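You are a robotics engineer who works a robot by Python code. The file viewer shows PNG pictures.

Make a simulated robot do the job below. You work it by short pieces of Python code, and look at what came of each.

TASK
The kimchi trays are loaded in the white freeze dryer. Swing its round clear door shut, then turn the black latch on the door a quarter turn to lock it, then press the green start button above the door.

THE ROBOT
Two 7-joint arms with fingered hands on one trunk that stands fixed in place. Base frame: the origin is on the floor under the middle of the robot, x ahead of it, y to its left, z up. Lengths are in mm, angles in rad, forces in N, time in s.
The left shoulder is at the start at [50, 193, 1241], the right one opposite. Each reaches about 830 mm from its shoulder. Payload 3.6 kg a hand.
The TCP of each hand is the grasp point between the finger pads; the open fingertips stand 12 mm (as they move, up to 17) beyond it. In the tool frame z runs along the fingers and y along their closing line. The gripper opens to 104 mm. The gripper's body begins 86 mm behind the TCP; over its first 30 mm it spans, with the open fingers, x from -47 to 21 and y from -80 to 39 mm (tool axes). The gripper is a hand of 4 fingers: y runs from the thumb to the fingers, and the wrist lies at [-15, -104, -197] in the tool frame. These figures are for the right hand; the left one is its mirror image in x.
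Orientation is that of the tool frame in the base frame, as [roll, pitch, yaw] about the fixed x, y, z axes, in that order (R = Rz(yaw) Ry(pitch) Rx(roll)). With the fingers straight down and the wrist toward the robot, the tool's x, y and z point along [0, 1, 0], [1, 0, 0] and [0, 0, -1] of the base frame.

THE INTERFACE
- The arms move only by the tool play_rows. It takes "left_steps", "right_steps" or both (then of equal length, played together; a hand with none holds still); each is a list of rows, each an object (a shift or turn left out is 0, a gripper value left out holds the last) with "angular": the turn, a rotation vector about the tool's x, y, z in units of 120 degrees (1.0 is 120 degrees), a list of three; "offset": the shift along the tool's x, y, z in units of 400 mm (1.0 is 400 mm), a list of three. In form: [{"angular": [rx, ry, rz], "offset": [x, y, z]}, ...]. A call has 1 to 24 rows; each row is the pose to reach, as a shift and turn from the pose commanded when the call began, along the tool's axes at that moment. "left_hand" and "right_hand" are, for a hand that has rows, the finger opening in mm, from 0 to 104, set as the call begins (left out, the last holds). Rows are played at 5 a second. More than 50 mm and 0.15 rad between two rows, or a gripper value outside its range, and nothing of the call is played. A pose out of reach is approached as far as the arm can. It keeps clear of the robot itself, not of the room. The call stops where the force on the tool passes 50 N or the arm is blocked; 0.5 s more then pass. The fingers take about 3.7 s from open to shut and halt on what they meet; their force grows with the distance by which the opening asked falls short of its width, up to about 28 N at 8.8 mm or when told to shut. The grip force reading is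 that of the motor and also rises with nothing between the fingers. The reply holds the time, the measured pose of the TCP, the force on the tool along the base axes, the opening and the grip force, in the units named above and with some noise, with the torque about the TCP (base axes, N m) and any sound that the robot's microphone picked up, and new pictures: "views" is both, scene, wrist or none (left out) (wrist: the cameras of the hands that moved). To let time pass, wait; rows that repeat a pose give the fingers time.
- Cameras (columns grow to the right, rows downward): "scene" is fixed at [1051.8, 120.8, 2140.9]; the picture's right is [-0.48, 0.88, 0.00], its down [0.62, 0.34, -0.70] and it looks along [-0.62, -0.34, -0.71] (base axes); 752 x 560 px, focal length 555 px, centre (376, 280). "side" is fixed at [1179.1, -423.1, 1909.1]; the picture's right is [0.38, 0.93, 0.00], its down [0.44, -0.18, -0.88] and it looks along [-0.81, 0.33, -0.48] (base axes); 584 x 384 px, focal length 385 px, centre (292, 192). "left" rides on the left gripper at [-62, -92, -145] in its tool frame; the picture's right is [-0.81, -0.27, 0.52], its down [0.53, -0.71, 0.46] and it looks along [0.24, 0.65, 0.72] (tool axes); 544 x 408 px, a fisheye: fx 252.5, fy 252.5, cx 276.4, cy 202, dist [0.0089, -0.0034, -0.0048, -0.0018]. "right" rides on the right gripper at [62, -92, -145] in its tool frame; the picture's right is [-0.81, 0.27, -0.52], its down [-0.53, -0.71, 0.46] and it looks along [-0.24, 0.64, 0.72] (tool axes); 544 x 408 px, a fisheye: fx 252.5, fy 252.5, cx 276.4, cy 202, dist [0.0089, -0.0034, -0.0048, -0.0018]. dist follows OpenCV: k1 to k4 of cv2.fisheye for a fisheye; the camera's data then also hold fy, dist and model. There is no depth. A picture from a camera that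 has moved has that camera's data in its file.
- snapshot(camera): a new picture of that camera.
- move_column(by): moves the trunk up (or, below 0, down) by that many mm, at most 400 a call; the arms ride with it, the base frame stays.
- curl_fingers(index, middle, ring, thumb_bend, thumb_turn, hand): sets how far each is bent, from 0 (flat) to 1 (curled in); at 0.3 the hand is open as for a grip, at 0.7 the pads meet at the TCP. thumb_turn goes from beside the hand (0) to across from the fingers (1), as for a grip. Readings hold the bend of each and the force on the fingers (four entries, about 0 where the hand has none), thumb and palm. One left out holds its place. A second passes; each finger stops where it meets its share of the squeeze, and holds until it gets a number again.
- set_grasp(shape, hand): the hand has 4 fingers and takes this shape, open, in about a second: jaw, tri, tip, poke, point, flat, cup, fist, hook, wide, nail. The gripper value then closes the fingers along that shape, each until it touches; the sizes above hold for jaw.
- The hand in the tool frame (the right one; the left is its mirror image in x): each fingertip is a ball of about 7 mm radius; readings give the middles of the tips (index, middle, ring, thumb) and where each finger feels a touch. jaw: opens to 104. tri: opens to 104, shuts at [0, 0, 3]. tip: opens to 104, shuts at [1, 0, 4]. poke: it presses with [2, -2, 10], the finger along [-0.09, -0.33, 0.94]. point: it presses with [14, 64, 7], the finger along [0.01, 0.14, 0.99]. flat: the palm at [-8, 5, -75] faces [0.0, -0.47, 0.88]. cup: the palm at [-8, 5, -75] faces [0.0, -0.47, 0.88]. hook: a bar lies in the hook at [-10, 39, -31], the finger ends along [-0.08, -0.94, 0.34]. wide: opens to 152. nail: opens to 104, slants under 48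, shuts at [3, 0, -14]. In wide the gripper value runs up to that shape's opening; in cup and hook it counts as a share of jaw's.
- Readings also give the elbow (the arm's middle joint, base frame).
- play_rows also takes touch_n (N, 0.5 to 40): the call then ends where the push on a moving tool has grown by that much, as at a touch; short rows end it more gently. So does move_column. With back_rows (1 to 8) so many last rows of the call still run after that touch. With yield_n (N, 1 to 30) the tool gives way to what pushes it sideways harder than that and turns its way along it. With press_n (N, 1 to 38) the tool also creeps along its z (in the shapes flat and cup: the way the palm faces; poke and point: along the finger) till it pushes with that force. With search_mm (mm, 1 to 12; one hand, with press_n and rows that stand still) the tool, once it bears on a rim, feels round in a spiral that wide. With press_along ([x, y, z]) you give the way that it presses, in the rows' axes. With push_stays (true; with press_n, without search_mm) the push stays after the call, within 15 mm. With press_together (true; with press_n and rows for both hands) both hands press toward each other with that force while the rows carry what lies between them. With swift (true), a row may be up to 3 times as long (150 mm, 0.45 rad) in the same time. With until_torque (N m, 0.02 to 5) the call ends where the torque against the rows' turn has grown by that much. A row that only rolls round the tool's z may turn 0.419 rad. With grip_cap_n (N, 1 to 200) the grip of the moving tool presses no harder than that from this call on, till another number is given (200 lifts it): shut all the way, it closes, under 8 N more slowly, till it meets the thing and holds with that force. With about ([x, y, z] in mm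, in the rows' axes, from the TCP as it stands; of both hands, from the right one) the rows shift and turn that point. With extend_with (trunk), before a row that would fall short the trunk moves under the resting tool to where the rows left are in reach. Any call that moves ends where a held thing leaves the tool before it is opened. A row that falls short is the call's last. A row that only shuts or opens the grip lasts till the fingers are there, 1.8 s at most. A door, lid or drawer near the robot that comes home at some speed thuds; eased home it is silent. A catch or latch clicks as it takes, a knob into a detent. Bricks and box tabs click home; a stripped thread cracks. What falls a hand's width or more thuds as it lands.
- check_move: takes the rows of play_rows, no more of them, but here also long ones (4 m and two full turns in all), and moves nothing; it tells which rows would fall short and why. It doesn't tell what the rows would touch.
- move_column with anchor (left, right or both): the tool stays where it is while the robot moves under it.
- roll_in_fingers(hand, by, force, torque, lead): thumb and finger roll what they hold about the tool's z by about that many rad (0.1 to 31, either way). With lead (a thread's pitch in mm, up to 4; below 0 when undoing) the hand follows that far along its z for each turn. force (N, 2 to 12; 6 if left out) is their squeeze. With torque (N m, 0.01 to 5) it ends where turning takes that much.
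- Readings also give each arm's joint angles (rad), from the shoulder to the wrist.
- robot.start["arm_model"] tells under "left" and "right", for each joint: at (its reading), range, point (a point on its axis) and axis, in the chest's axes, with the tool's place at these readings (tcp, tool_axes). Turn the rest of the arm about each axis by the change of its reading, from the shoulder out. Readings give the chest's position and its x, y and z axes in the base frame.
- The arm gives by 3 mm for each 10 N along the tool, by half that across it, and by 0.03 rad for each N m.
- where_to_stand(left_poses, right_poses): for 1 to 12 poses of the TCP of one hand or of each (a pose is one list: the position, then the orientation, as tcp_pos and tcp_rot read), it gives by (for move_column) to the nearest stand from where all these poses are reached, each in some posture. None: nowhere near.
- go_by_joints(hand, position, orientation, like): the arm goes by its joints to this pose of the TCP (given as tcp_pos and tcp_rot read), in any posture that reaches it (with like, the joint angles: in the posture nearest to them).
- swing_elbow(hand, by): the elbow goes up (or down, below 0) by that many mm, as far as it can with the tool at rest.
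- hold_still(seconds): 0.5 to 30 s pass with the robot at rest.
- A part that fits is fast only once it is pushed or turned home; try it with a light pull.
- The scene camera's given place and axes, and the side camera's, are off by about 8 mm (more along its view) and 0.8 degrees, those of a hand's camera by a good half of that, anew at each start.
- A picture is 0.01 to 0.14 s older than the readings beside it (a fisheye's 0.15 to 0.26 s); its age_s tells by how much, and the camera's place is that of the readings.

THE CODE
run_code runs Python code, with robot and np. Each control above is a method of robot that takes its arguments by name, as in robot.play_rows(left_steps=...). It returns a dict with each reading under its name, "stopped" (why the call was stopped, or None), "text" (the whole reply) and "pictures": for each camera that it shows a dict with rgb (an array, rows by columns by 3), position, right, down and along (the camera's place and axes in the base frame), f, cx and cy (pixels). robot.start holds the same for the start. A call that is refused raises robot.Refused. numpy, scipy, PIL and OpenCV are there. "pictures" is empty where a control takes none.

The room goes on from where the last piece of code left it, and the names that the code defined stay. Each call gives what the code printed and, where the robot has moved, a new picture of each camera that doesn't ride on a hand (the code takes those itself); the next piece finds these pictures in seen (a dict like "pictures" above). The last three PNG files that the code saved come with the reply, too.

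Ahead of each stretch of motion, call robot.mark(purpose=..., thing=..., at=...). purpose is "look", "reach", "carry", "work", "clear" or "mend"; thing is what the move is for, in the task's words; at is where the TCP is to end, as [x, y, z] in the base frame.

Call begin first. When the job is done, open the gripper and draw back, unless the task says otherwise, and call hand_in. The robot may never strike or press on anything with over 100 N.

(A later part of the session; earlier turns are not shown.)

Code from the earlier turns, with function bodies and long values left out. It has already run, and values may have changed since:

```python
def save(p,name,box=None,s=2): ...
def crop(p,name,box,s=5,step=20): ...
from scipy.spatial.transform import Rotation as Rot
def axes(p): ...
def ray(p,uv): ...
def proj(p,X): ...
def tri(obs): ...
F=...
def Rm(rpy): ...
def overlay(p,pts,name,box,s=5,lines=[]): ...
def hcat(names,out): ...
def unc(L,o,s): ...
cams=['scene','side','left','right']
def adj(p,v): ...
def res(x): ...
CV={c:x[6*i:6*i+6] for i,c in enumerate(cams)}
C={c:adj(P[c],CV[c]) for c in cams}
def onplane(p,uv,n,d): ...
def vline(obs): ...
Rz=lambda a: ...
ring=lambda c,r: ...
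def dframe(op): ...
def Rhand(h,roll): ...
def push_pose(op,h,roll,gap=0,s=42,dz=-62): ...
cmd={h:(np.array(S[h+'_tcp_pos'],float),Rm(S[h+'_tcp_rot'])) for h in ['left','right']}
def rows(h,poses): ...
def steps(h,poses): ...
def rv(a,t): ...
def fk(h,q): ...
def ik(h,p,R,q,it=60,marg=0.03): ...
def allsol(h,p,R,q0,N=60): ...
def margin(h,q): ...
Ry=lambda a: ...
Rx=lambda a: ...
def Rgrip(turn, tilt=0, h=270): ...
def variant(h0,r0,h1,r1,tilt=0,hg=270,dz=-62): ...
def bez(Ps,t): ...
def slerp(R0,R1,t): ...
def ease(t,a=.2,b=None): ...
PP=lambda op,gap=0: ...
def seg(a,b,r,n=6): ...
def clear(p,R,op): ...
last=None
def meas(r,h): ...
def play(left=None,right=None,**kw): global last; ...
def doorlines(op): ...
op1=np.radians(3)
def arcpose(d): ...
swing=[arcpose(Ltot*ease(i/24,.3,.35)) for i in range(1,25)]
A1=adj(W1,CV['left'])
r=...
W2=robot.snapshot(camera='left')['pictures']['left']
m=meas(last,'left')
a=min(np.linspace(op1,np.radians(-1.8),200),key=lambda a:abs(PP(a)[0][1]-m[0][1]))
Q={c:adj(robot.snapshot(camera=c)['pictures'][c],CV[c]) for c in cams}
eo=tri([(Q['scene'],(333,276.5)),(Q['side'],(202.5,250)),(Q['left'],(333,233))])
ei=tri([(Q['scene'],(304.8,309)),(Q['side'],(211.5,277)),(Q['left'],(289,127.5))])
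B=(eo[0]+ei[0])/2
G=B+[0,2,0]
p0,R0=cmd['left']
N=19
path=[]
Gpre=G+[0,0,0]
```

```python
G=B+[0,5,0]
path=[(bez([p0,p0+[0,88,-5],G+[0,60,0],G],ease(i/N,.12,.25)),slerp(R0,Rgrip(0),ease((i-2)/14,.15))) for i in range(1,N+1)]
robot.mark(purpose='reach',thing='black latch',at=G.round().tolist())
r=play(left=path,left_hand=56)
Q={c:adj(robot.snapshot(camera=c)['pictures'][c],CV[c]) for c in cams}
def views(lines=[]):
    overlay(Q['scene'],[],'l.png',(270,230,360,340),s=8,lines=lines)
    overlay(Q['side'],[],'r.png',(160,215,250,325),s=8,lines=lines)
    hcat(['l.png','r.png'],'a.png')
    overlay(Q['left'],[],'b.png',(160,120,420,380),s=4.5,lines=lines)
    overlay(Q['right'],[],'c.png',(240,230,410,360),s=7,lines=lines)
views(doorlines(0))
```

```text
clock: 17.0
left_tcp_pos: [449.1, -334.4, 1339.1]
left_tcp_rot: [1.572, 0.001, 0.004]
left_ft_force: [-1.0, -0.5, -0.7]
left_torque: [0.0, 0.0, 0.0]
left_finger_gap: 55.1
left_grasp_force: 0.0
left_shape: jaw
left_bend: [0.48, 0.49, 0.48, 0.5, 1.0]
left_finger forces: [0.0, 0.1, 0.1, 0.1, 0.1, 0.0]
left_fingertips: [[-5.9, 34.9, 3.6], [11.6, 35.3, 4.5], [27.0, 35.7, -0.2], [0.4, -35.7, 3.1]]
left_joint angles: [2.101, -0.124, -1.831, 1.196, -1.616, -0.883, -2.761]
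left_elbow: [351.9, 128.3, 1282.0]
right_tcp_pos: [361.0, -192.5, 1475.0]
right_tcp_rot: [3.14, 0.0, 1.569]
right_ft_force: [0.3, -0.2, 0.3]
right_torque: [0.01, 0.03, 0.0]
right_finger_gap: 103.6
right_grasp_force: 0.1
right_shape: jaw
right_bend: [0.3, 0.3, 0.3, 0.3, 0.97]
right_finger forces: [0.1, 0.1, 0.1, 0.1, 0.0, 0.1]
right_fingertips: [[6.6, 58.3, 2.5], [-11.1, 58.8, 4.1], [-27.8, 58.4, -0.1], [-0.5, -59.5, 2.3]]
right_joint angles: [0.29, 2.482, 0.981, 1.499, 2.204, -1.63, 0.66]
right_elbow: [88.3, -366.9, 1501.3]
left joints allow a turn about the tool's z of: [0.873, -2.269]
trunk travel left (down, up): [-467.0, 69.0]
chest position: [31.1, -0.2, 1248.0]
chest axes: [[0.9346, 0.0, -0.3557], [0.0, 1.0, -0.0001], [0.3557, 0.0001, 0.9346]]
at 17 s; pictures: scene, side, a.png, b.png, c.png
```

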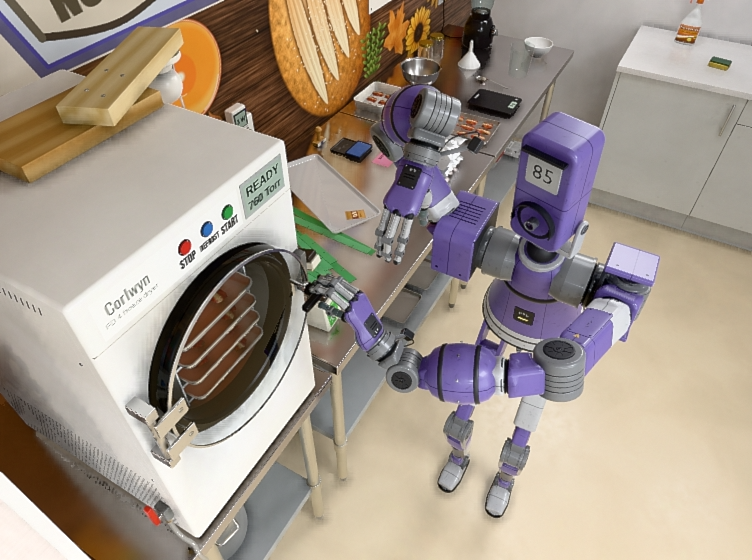

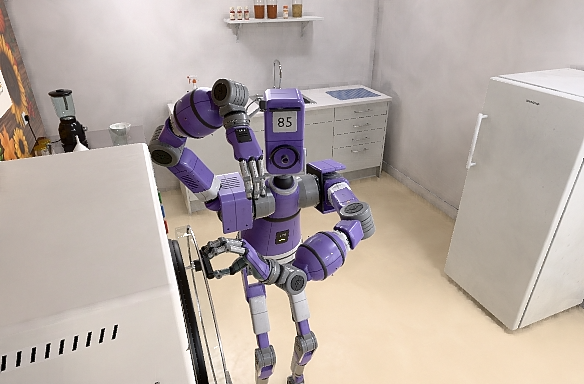

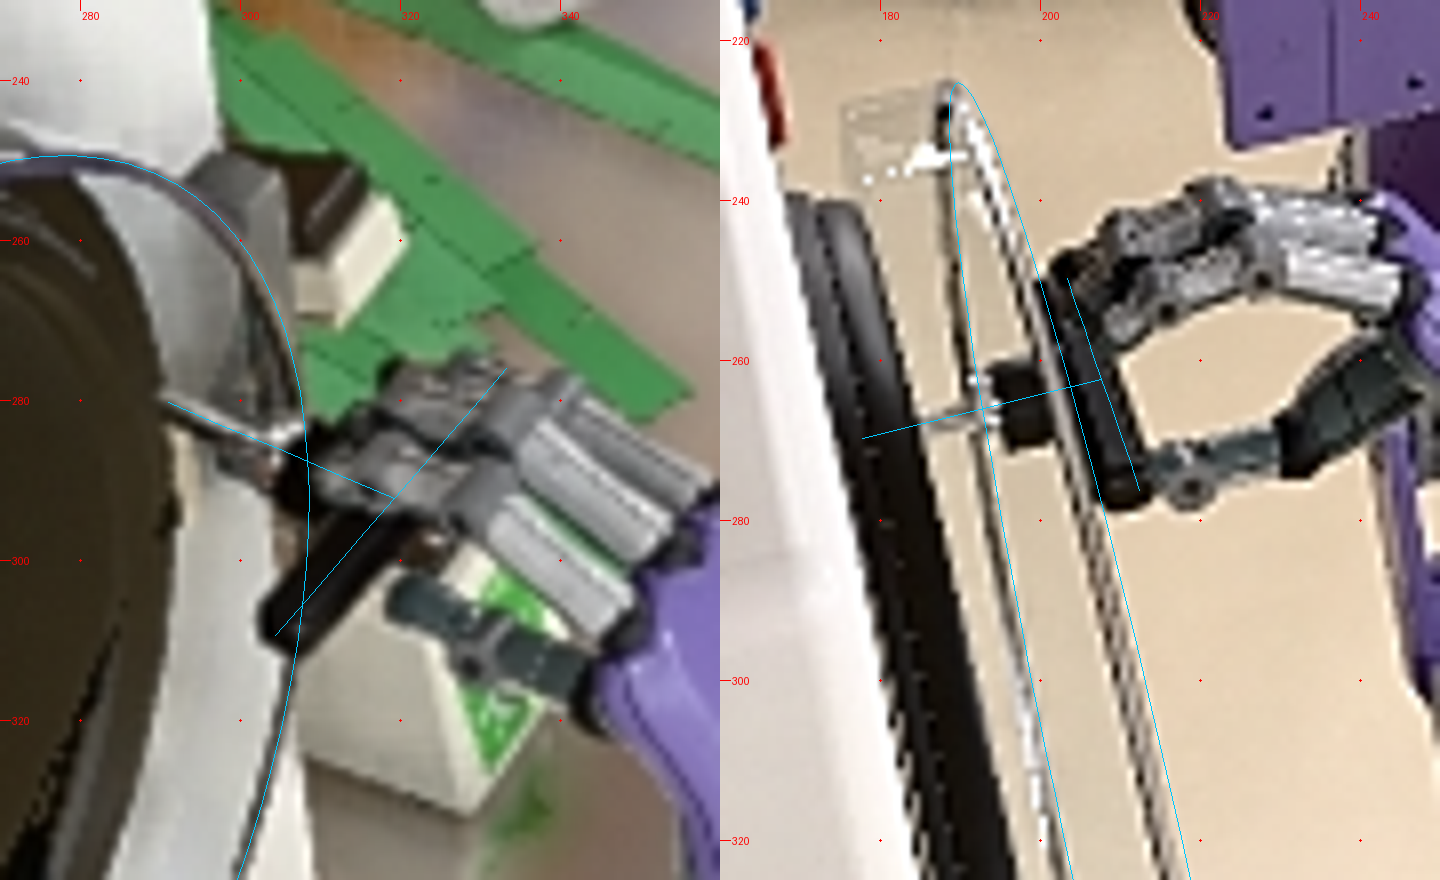

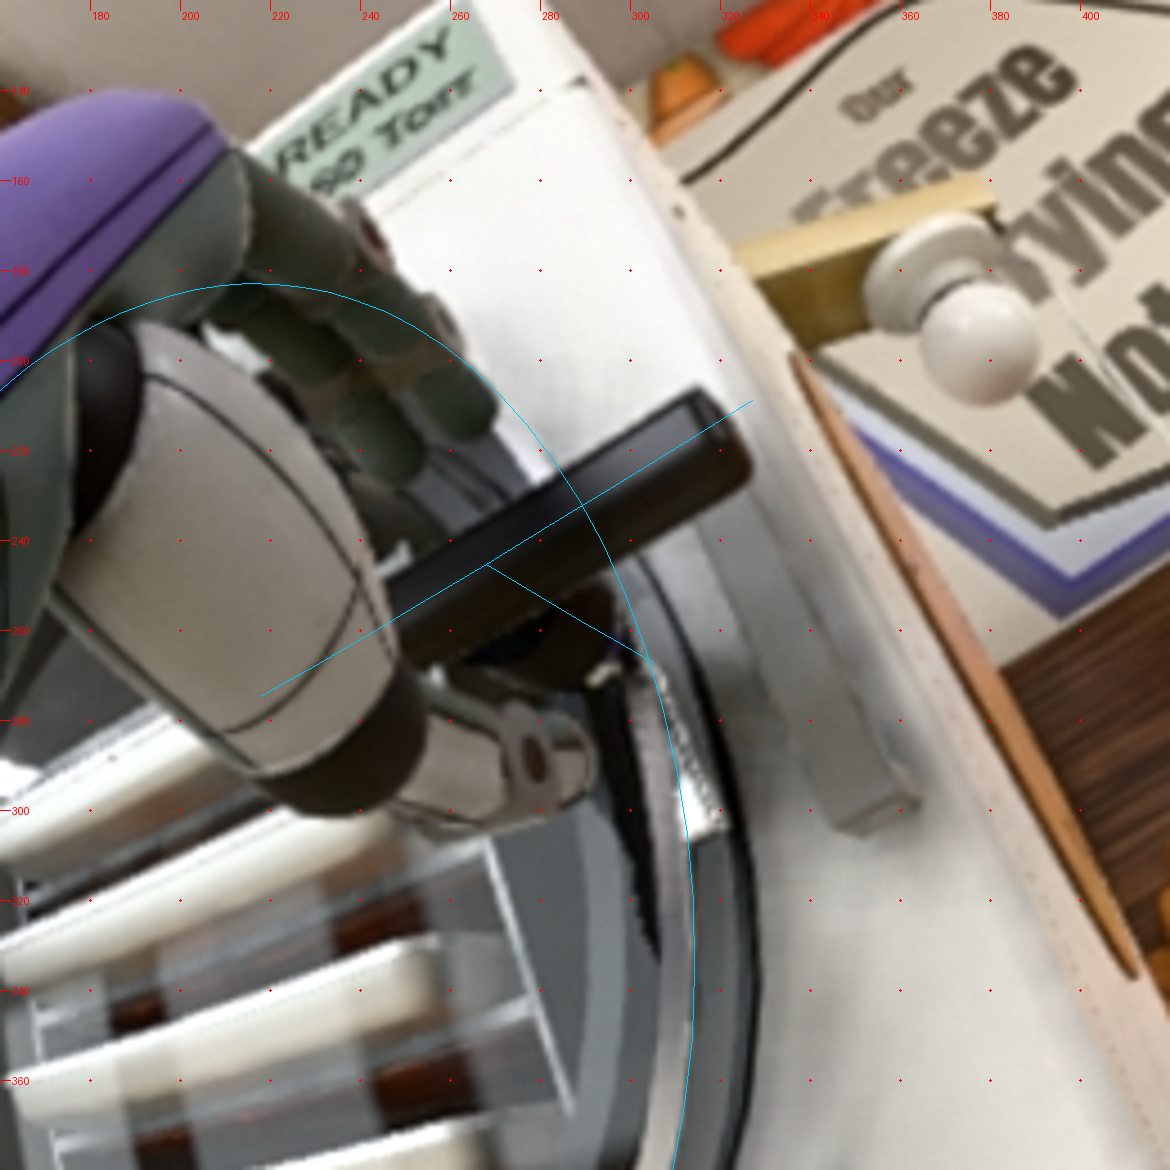

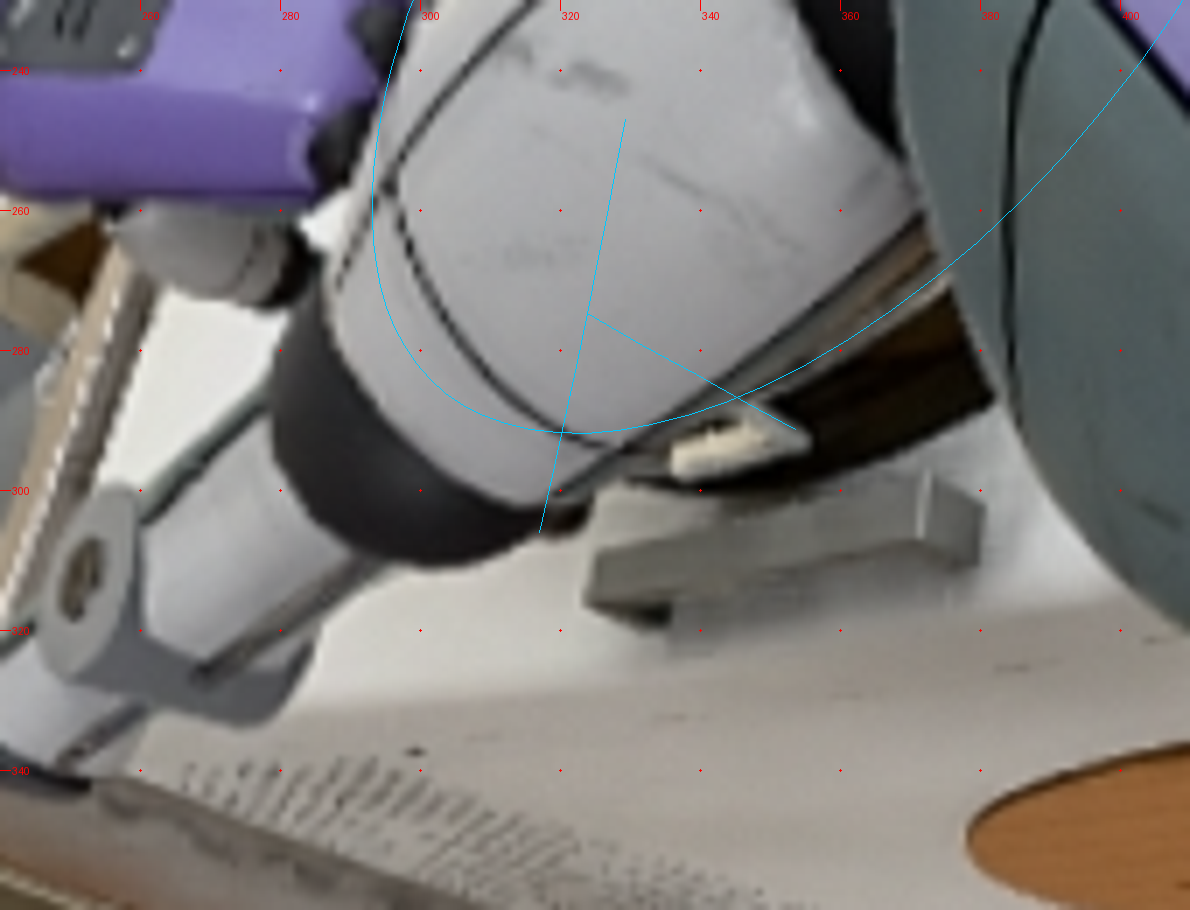

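```python
A2=adj(W2,CV['left']);A3=Q['left']
print(tri([(A2,(333,233)),(A3,(320.5,215.5))]))
print(tri([(A2,(333,233)),(A3,(320.5,215.5)),(Q['scene'],(333,276.5)),(Q['side'],(202.5,250))]))
def boxl(c,hx,hy,hz):
    L=[]
    for sy in(-1,1):
        for sz in(-1,1): L.append(np.array([c+[t,sy*hy,sz*hz] for t in np.linspace(-hx,hx,9)]))
    for sx in(-1,1): L.append(np.array([c+[sx*hx,a*hy,b*hz] for a,b in[(1,1),(1,-1),(-1,-1),(-1,1),(1,1)]]))
    return L
c=np.array([451,-340,1340.])
L=boxl(c,51,7,8)+[ring(c+[0,-7,0],14),ring(c+[0,-27,0],14)]
overlay(A2,[],'l.png',(260,105,370,260),s=6,lines=L);overlay(A3,[],'r.png',(225,165,345,320),s=6,lines=L);hcat(['l.png','r.png'],'a.png')
```

```text
(array([ 403.059, -337.334, 1339.777]), [array([-0. , -1.5]), array([ 1.1, -0. ])])
(array([ 401.158, -337.665, 1341.533]), [array([4.1, 0.2]), array([ 2.6, -3.1]), array([-1. ,  0.7]), array([0.9, 0.9])])
at 17 s; pictures: a.png
```

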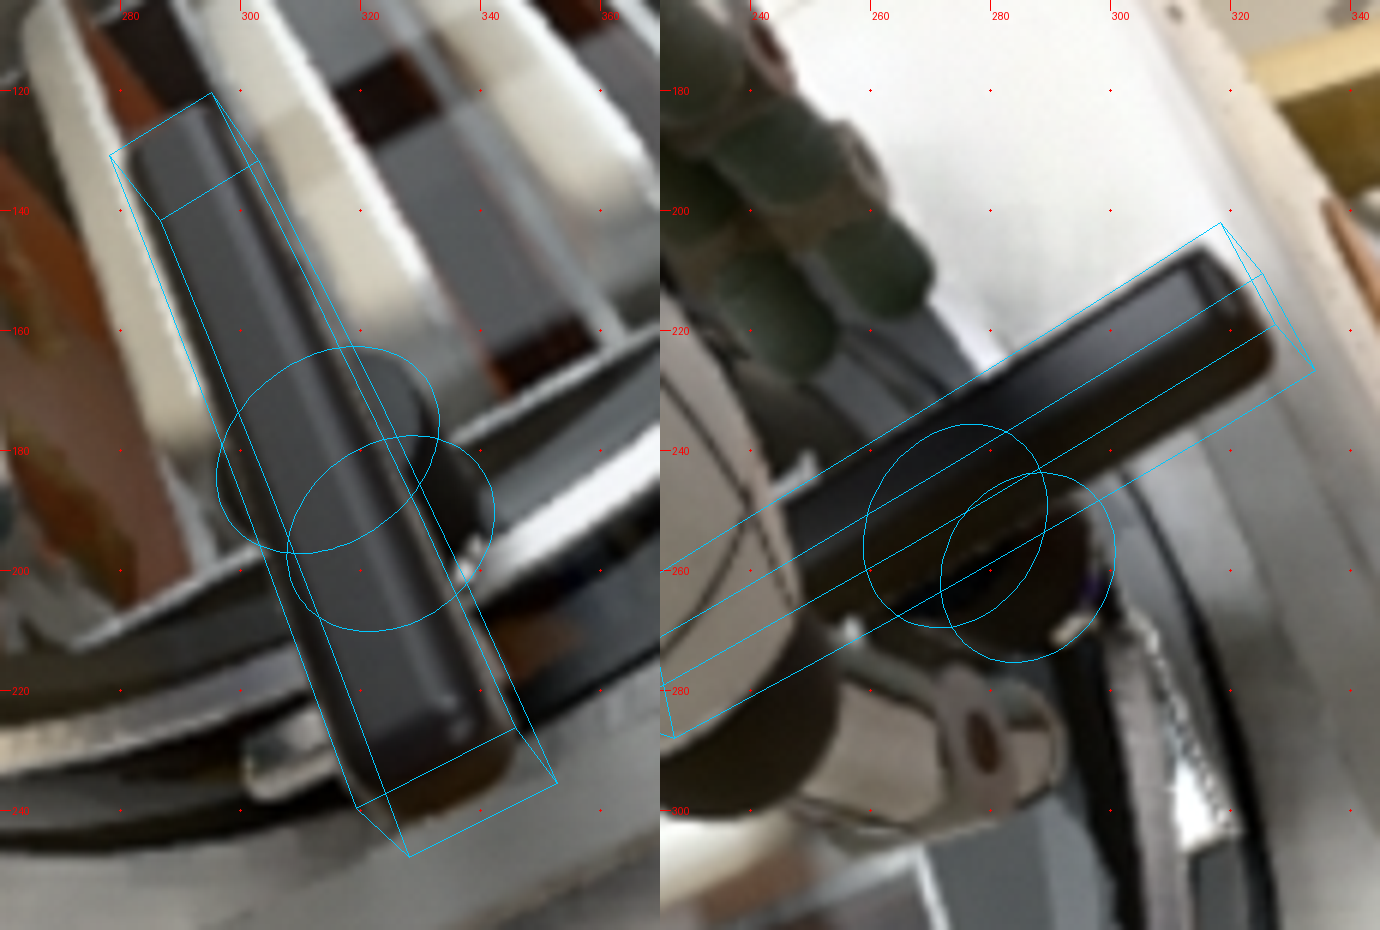

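```python
G2=cmd['left'][0]+[2,-0.7,1]
robot.mark(purpose='reach',thing='black latch',at=[451,-335,1340])
r=play(left=[(G2,Rgrip(0))]*9,left_hand=0)
Q={c:adj(robot.snapshot(camera=c)['pictures'][c],CV[c]) for c in cams}
views()
print(robot.check_move(left_steps=rows('left',[(G2,Rgrip(t)) for t in np.linspace(5,100,20)]))['text'])
```

```text
clock: 19.2
left_tcp_pos: [451.2, -334.2, 1340.8]
left_tcp_rot: [1.57, -0.001, 0.004]
left_ft_force: [0.1, 0.7, 2.9]
left_mean force: [0.2, 0.26, 0.9]
left_torque: [-0.1, -0.09, -0.04]
left_finger_gap: 11.5
left_grasp_force: 28.1
left_shape: jaw
left_bend: [0.68, 0.66, 0.67, 0.64, 1.0]
left_finger forces: [13.1, 7.6, 3.6, 0.0, 21.4, 0.0]
left_fingertips: [[-8.2, 11.0, 4.6], [11.8, 11.8, 3.4], [26.9, 11.0, -0.9], [-0.3, -14.0, 1.7]]
left_touch: [[-7.0, 7.3, 4.6], [9.2, 7.7, 9.4], [26.7, 6.7, -0.4], [0.6, -9.2, 1.8]]
left_joint angles: [2.087, -0.124, -1.805, 1.182, -1.648, -0.866, -2.751]
left_elbow: [353.4, 124.5, 1279.2]
right_tcp_pos: [361.0, -192.7, 1475.0]
right_tcp_rot: [-3.141, 0.0, 1.569]
right_ft_force: [0.1, -0.1, 0.1]
right_mean force: [0.11, 0.0, -0.28]
right_torque: [0.0, 0.01, 0.03]
right_finger_gap: 103.6
right_grasp_force: 0.2
right_shape: jaw
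right_bend: [0.3, 0.3, 0.3, 0.3, 0.97]
right_finger forces: [0.0, 0.1, 0.0, 0.0, 0.0, 0.0]
right_fingertips: [[6.6, 58.3, 2.5], [-11.1, 58.8, 4.1], [-27.8, 58.4, -0.1], [-0.5, -59.5, 2.3]]
right_joint angles: [0.291, 2.484, 0.981, 1.497, 2.204, -1.63, 0.66]
right_elbow: [87.2, -363.3, 1500.3]
left joints allow a turn about the tool's z of: [0.873, -2.269]
trunk travel left (down, up): [-467.0, 69.0]
chest position: [31.1, -0.3, 1247.7]
chest axes: [[0.9343, 0.0, -0.3564], [0.0, 1.0, 0.0], [0.3564, 0.0, 0.9343]]
every row is in reach
left fingertips at the last pose, as now bent (base frame): [[464.0, -339.0, 1345.0], [461.0, -339.0, 1327.0], [458.0, -335.0, 1312.0], [438.0, -337.0, 1343.0]]
at 19 s; pictures: scene, side, a.png, b.png, c.png
```

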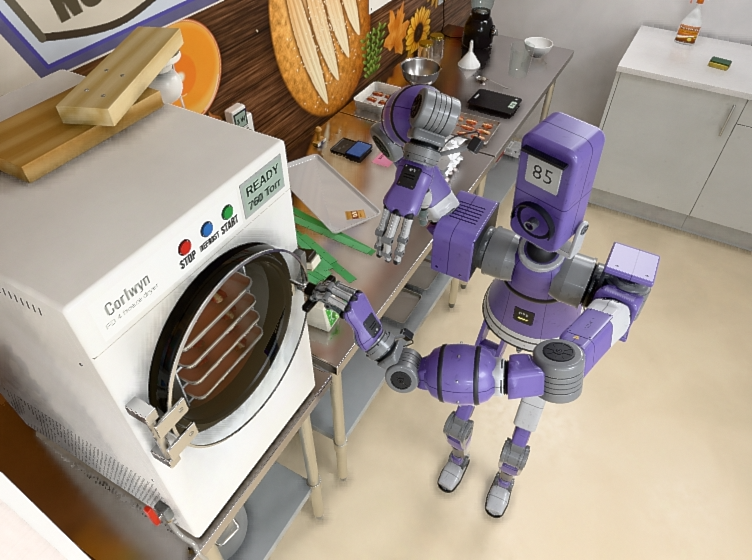

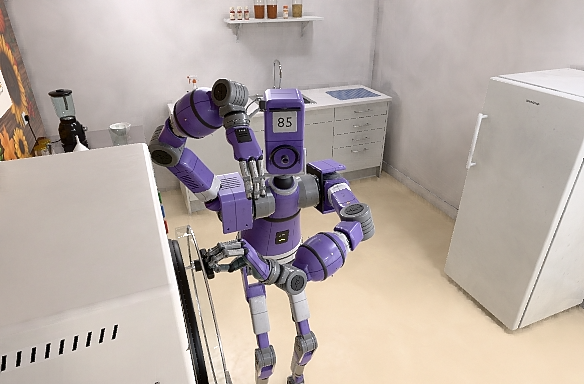

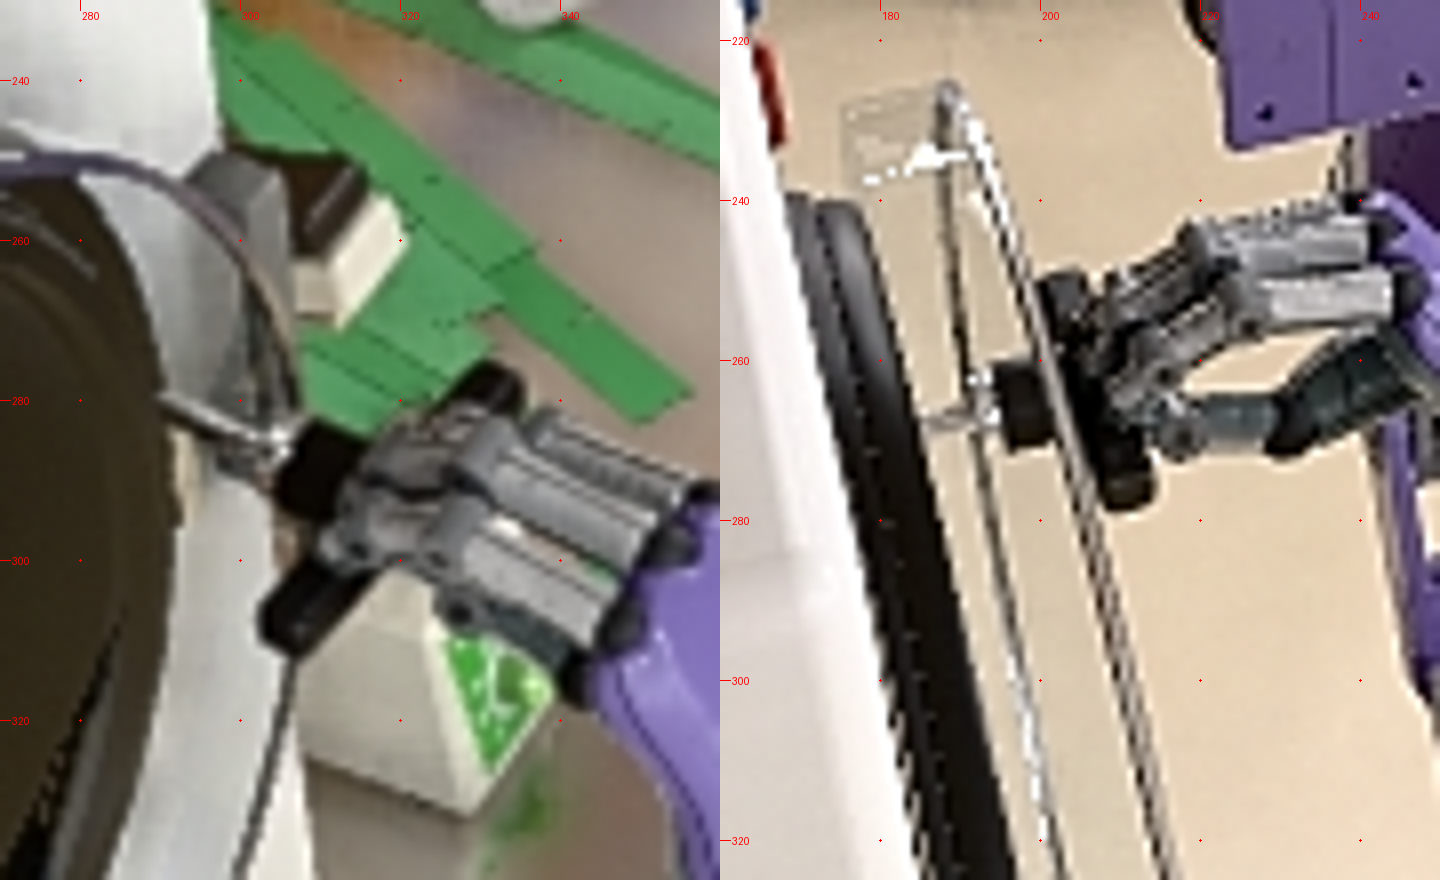

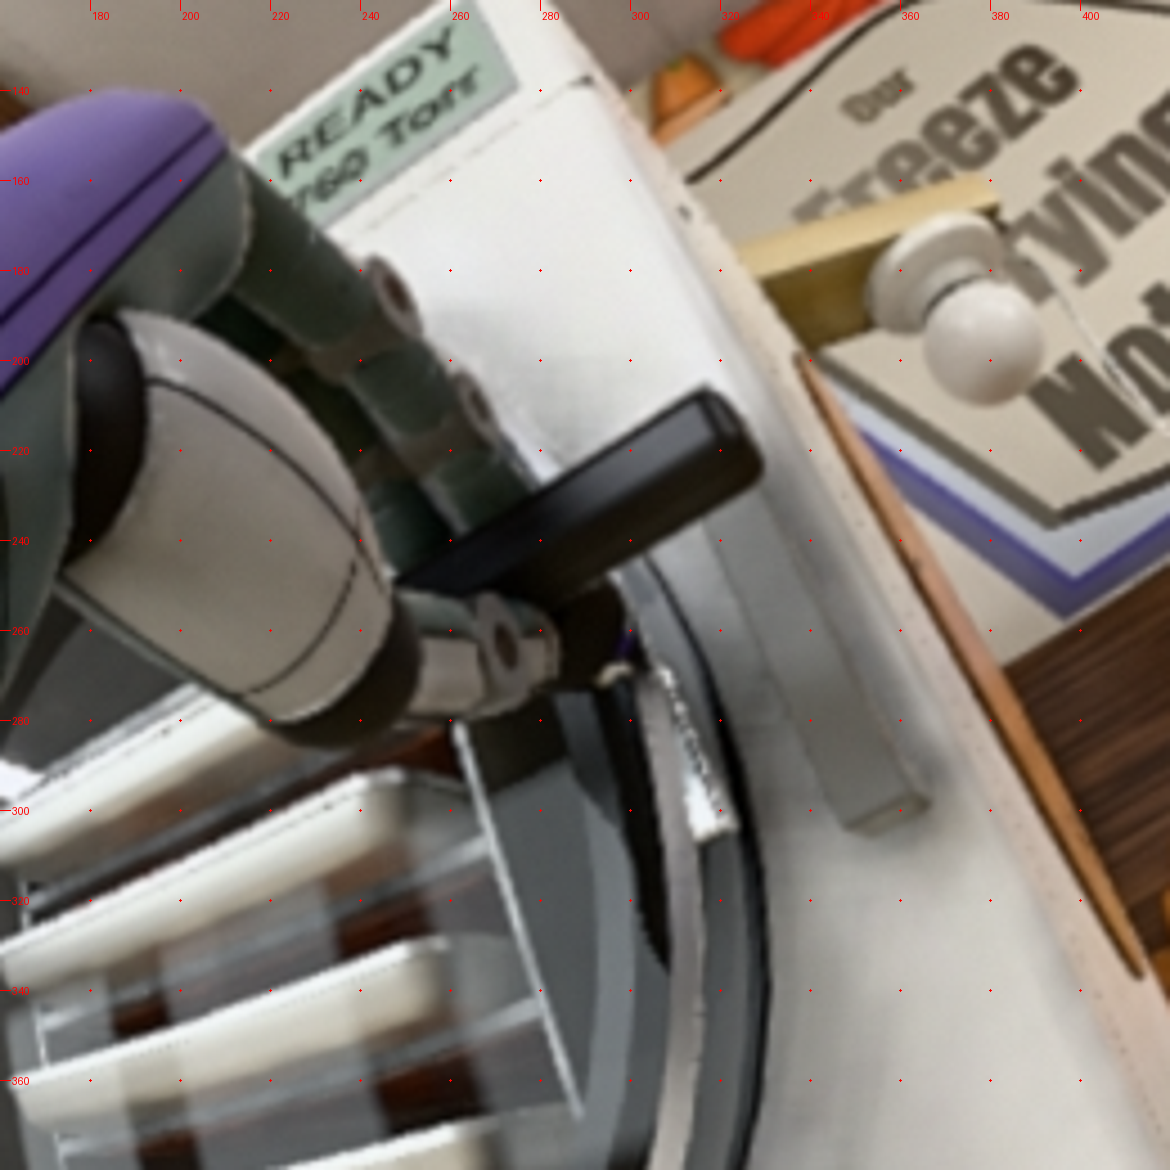

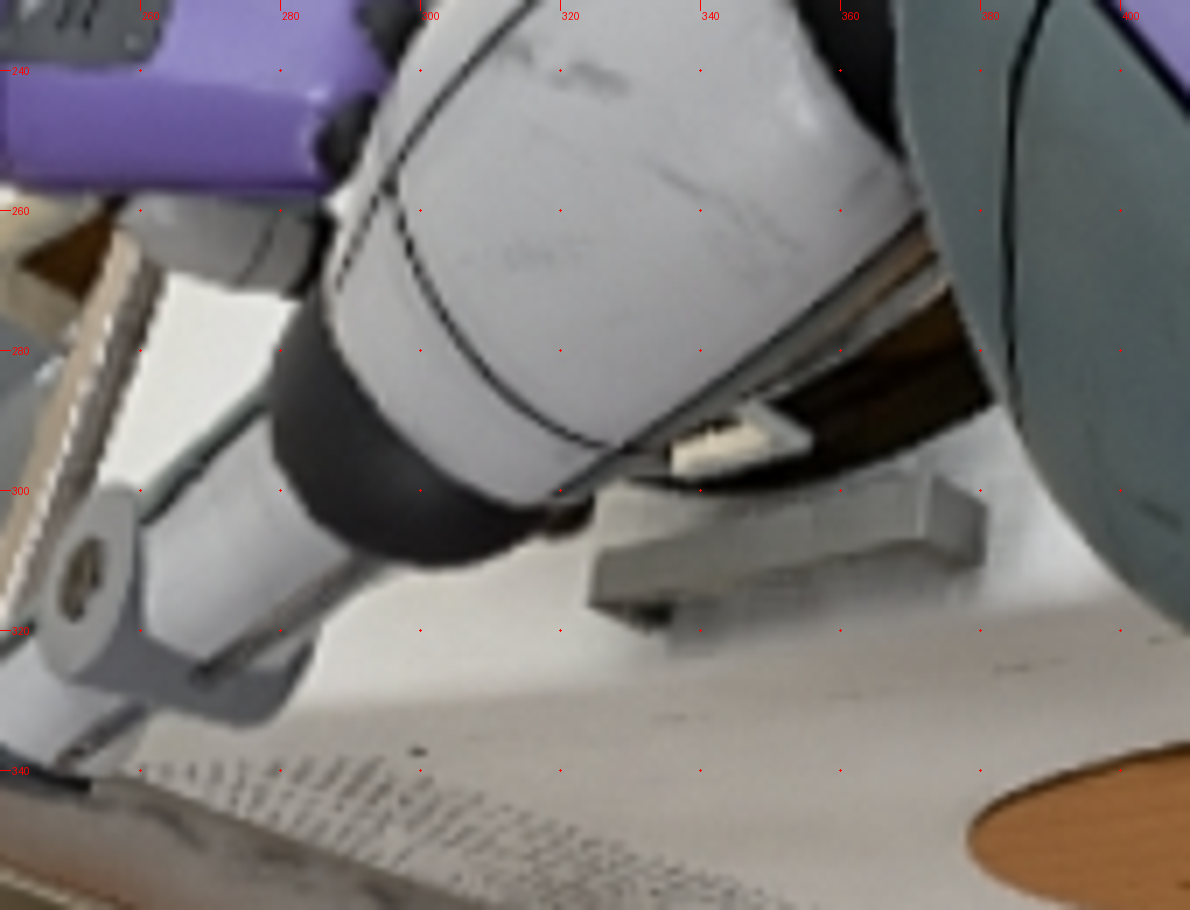

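```python
robot.mark(purpose='work',thing='black latch',at=[451,-335,1340])
G3=G2+[0,-1.2,-0.5]
N=18
turn=[(G3,Rgrip(93*ease(i/N,.2,.3))) for i in range(1,N+1)]
print(steps('left',turn).max(0))
r=play(left=turn,until_torque=0.8)
Q={c:adj(robot.snapshot(camera=c)['pictures'][c],CV[c]) for c in cams}
c0=np.array([451,-338.5,1340.5])
views([np.array([c0+[0,0,t] for t in np.linspace(-52,52,9)])])
```

```text
[1.3  0.12]
clock: 23.1
left_tcp_pos: [453.6, -334.4, 1339.5]
left_tcp_rot: [-1.655, 1.528, 3.068]
left_ft_force: [2.3, 3.5, 0.0]
left_torque: [0.07, -0.13, 0.06]
left_finger_gap: 8.6
left_grasp_force: 28.0
left_shape: jaw
left_bend: [0.68, 0.66, 0.66, 0.64, 1.0]
left_finger forces: [14.0, 11.3, 5.5, 0.0, 27.4, 0.1]
left_fingertips: [[-7.6, 10.3, 4.0], [11.8, 11.8, 3.4], [27.7, 13.3, -0.1], [-0.3, -14.0, 1.7]]
left_touch: [[-7.1, 5.7, 4.4], [8.9, 7.7, 7.6], [28.4, 7.1, 0.4], [-0.3, -10.6, 3.1]]
left_joint angles: [2.325, -0.047, -1.662, 1.634, 0.286, -0.726, -2.955]
left_elbow: [342.7, 149.6, 1354.3]
right_tcp_pos: [361.4, -192.2, 1475.1]
right_tcp_rot: [-3.141, 0.0, 1.569]
right_ft_force: [0.8, -0.3, -0.8]
right_torque: [-0.01, 0.0, 0.0]
right_finger_gap: 103.6
right_grasp_force: 0.1
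right_shape: jaw
right_bend: [0.3, 0.3, 0.3, 0.3, 0.97]
right_finger forces: [0.1, 0.0, 0.0, 0.0, 0.0, 0.1]
right_fingertips: [[6.6, 58.3, 2.5], [-11.1, 58.8, 4.1], [-27.8, 58.4, -0.1], [-0.5, -59.5, 2.3]]
right_joint angles: [0.291, 2.484, 0.983, 1.496, 2.206, -1.632, 0.658]
right_elbow: [87.2, -363.3, 1500.3]
left joints allow a turn about the tool's z of: [2.443, -0.524]
trunk travel left (down, up): [-467.0, 69.0]
chest position: [31.6, 1.0, 1247.1]
chest axes: [[0.9341, -0.0001, -0.357], [0.0, 1.0, -0.0004], [0.357, 0.0004, 0.9341]]
at 23 s; pictures: scene, side, a.png, b.png, c.png
```

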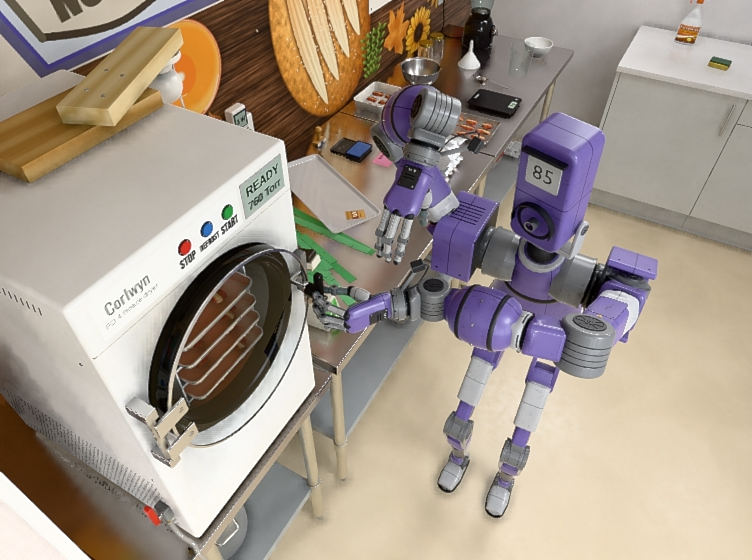

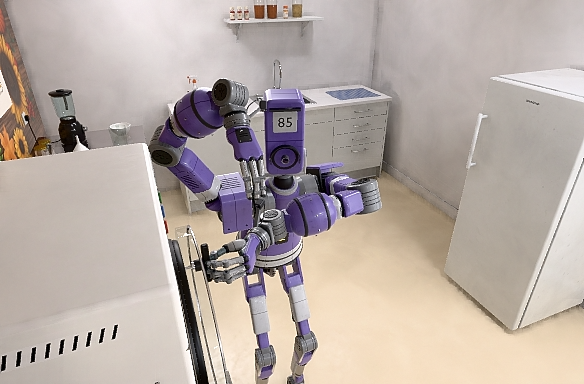

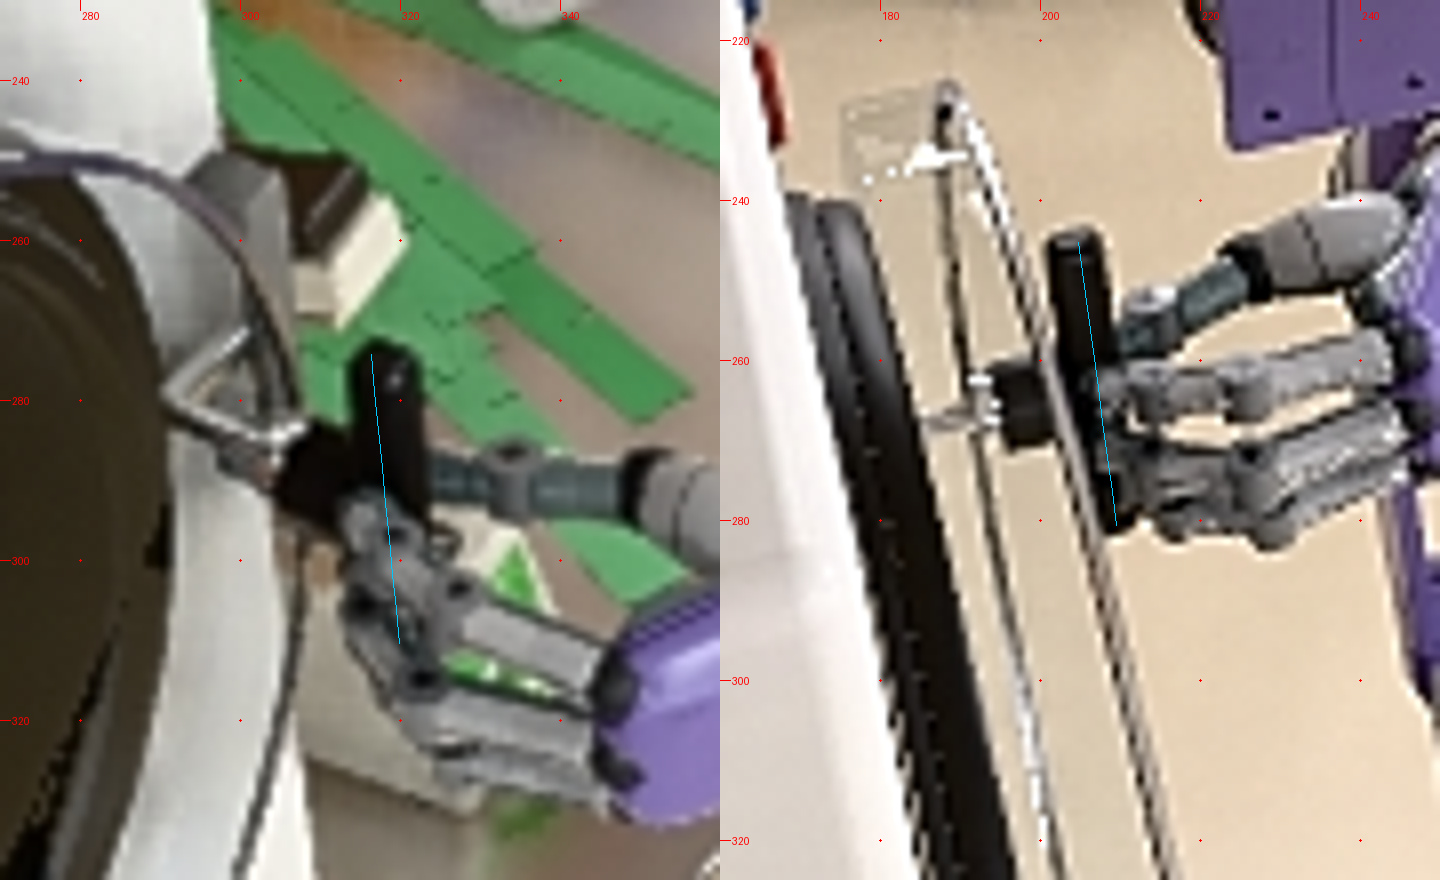

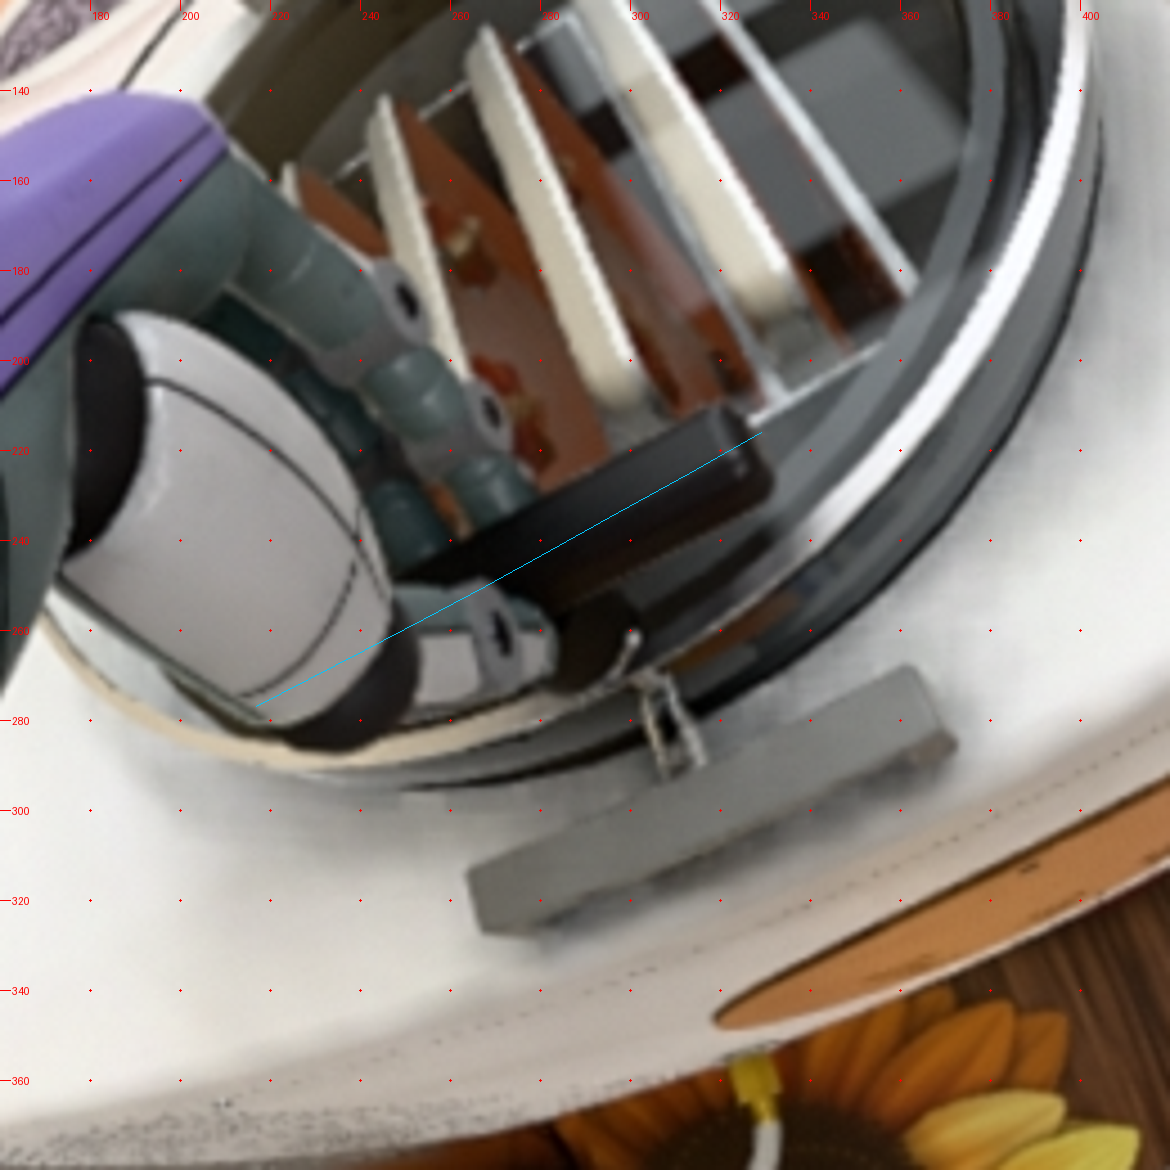

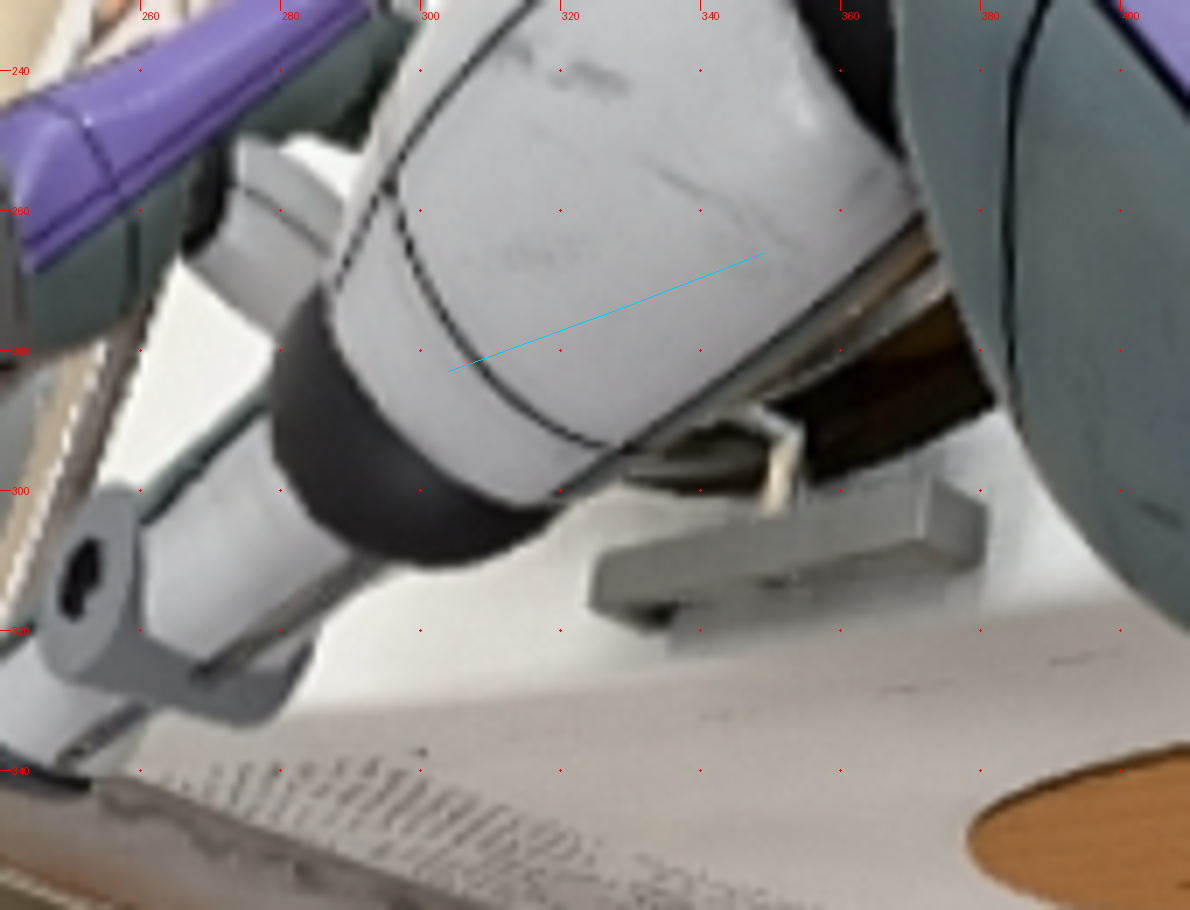

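```python
gr=tri([(C['scene'],F['green']['scene']),(C['right'],F['green']['right']),(A1,(512.2,270)),(A2,(466,56))])[0]
print(gr)
fin=[(G3,Rgrip(t)) for t in [94.5,96,96.5]]
back=[(G3+[-10*t*t,150*t,-20*t*t],Rgrip(96.5-6.5*t*t)) for t in [ease(i/8,.3) for i in range(1,9)]]
print(robot.check_move(left_steps=rows('left',fin+back))['text'])
fdir=np.array([-0.09,-0.33,0.94]);fdir/=np.linalg.norm(fdir); ptip=np.array([2,-2,10.])
pR,RR=cmd['right']
def align(a,b):
    v=np.cross(a,b);s=np.linalg.norm(v); return Rot.from_rotvec(v/s*np.arctan2(s,a@b)).as_matrix()
for d in [(0,-1,0),(0,-1,-.2),(0,-1,-.4),(.2,-1,-.2)]:
  for tw in [0,20,-20]:
    dd=np.array(d)/np.linalg.norm(d); Rp=Rot.from_rotvec(-dd*np.radians(tw)).as_matrix()@align(RR@fdir,dd)@RR
    pp=gr-Rp@ptip
    q=np.array(last['right_joint angles'])
    for t in np.linspace(0,1,12): q,e=ik('right',pR+(pp-pR)*t,slerp(RR,Rp,t),q)
    print(d,tw,np.degrees(Rot.from_matrix(RR.T@Rp).magnitude()).round(),q,round(e,3),fk('right',q)[2][[3,5]].round().tolist(),robot.check_move(right_steps=rows('right',[(pp+[0,30,0],Rp),(pp+[0,-8,0],Rp),(pp+[-20,110,0],Rp)]))['text'].split('\n')[0])
```

```text
[ 565.869 -415.561 1590.303]
every row is in reach
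left fingertips at the last pose, as now bent (base frame): [[451.0, -190.0, 1328.0], [453.0, -190.0, 1309.0], [454.0, -186.0, 1293.0], [427.0, -188.0, 1320.0]]
(0, -1, 0) 0 85.0 [-0.387  2.536  1.646  0.931  0.878 -1.56  -0.985] 0.115 [[233.0, -347.0, 1443.0], [413.0, -283.0, 1660.0]] right hand would fall short: row 1, 2, 3 (row 1: joint 2, 6 at its end (1 is at the shoulder); short by 210.0 mm and 1.047 rad; another posture of the arm reaches the last pose; with extend_with the robot looks for a place from which the rows are in reach)
(0, -1, 0) 20 87.0 [-0.372  2.536  1.599  0.866  1.025 -1.741 -1.191] 0.263 [[231.0, -347.0, 1445.0], [418.0, -301.0, 1661.0]] right hand would fall short: row 1, 2, 3 (row 1: joint 2, 6 at its end (1 is at the shoulder); short by 228.0 mm and 1.152 rad; no clear posture reaches the last pose from here; it does with the tool turned by [-0.052, -0.157, 0.506] rad about the base axes; with extend_with the robot looks for a place from which the rows are in reach)
(0, -1, 0) -20 87.0 [-0.212  2.44   1.261  1.254  0.869 -1.284 -0.521] 0.0 [[195.0, -373.0, 1452.0], [400.0, -256.0, 1620.0]] right hand would fall short: row 3 (row 3: joint 2 at its end (1 is at the shoulder); short by 16.0 mm and 0.0 rad; another posture of the arm reaches the last pose; with extend_with the robot looks for a place from which the rows are in reach)
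(0, -1, -0.2) 0 74.0 [-0.373  2.536  1.698  0.842  0.936 -1.561 -0.875] 0.174 [[229.0, -347.0, 1446.0], [403.0, -309.0, 1675.0]] right hand would fall short: row 1, 2, 3 (row 1: joint 2 at its end (1 is at the shoulder); short by 197.0 mm and 0.855 rad; another posture of the arm reaches the last pose; with extend_with the robot looks for a place from which the rows are in reach)
(0, -1, -0.2) 20 76.0 [-0.345  2.536  1.612  0.771  1.14  -1.72  -1.089] 0.293 [[225.0, -347.0, 1450.0], [407.0, -328.0, 1674.0]] right hand would fall short: row 1, 2, 3 (row 1: joint 2, 6 at its end (1 is at the shoulder); short by 220.0 mm and 0.977 rad; no clear posture reaches the last pose from here; it does with the tool turned by [-0.07, -0.244, 0.454] rad about the base axes; with extend_with the robot looks for a place from which the rows are in reach)
(0, -1, -0.2) -20 76.0 [-0.163  2.491  1.195  1.144  1.005 -1.26  -0.398] 0.0 [[191.0, -360.0, 1465.0], [399.0, -263.0, 1641.0]] right hand would fall short: row 3 (row 3: joint 2 at its end (1 is at the shoulder); short by 34.0 mm and 0.0 rad; another posture of the arm reaches the last pose; with extend_with the robot looks for a place from which the rows are in reach)
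(0, -1, -0.4) 0 64.0 [-0.24   2.536  1.451  0.769  1.197 -1.461 -0.727] 0.184 [[206.0, -347.0, 1464.0], [387.0, -330.0, 1690.0]] right hand would fall short: row 1, 2, 3 (row 1: joint 2 at its end (1 is at the shoulder); short by 183.0 mm and 0.681 rad; another posture of the arm reaches the last pose; with extend_with the robot looks for a place from which the rows are in reach)
(0, -1, -0.4) 20 67.0 [-0.338  2.536  1.674  0.657  1.192 -1.714 -0.992] 0.35 [[222.0, -347.0, 1452.0], [396.0, -362.0, 1683.0]] right hand would fall short: row 1, 2, 3 (row 1: joint 2, 6 at its end (1 is at the shoulder); short by 208.0 mm and 0.803 rad; no clear posture reaches the last pose from here; it does with the tool turned by [-0.087, -0.332, 0.401] rad about the base axes; with extend_with the robot looks for a place from which the rows are in reach)
(0, -1, -0.4) -20 67.0 [-0.171  2.53   1.228  1.022  1.082 -1.276 -0.328] 0.0 [[195.0, -349.0, 1470.0], [398.0, -272.0, 1661.0]] right hand would fall short: row 3 (row 3: joint 2 at its end (1 is at the shoulder); short by 57.0 mm and 0.0 rad; another posture of the arm reaches the last pose; with extend_with the robot looks for a place from which the rows are in reach)
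(0.2, -1, -0.2) 0 78.0 [-0.074  2.487  1.099  1.033  1.397 -1.153 -0.765] 0.0 [[172.0, -362.0, 1474.0], [379.0, -303.0, 1668.0]] right hand would fall short: row 3 (row 3: joint 2 at its end (1 is at the shoulder); short by 6.0 mm and 0.0 rad; another posture of the arm reaches the last pose; with extend_with the robot looks for a place from which the rows are in reach)
(0.2, -1, -0.2) 20 80.0 [-0.346  2.536  1.753  0.734  1.103 -1.581 -1.172] 0.188 [[222.0, -347.0, 1452.0], [386.0, -341.0, 1691.0]] right hand would fall short: row 1, 2, 3 (row 1: joint 2 at its end (1 is at the shoulder); short by 188.0 mm and 0.89 rad; another posture of the arm reaches the last pose; with extend_with the robot looks for a place from which the rows are in reach)
(0.2, -1, -0.2) -20 80.0 [ 0.105  2.416  0.786  1.38   1.091 -0.906 -0.127] 0.0 [[132.0, -385.0, 1475.0], [370.0, -293.0, 1611.0]] every row is in reach
at 23 s; pictures: scene, side
```

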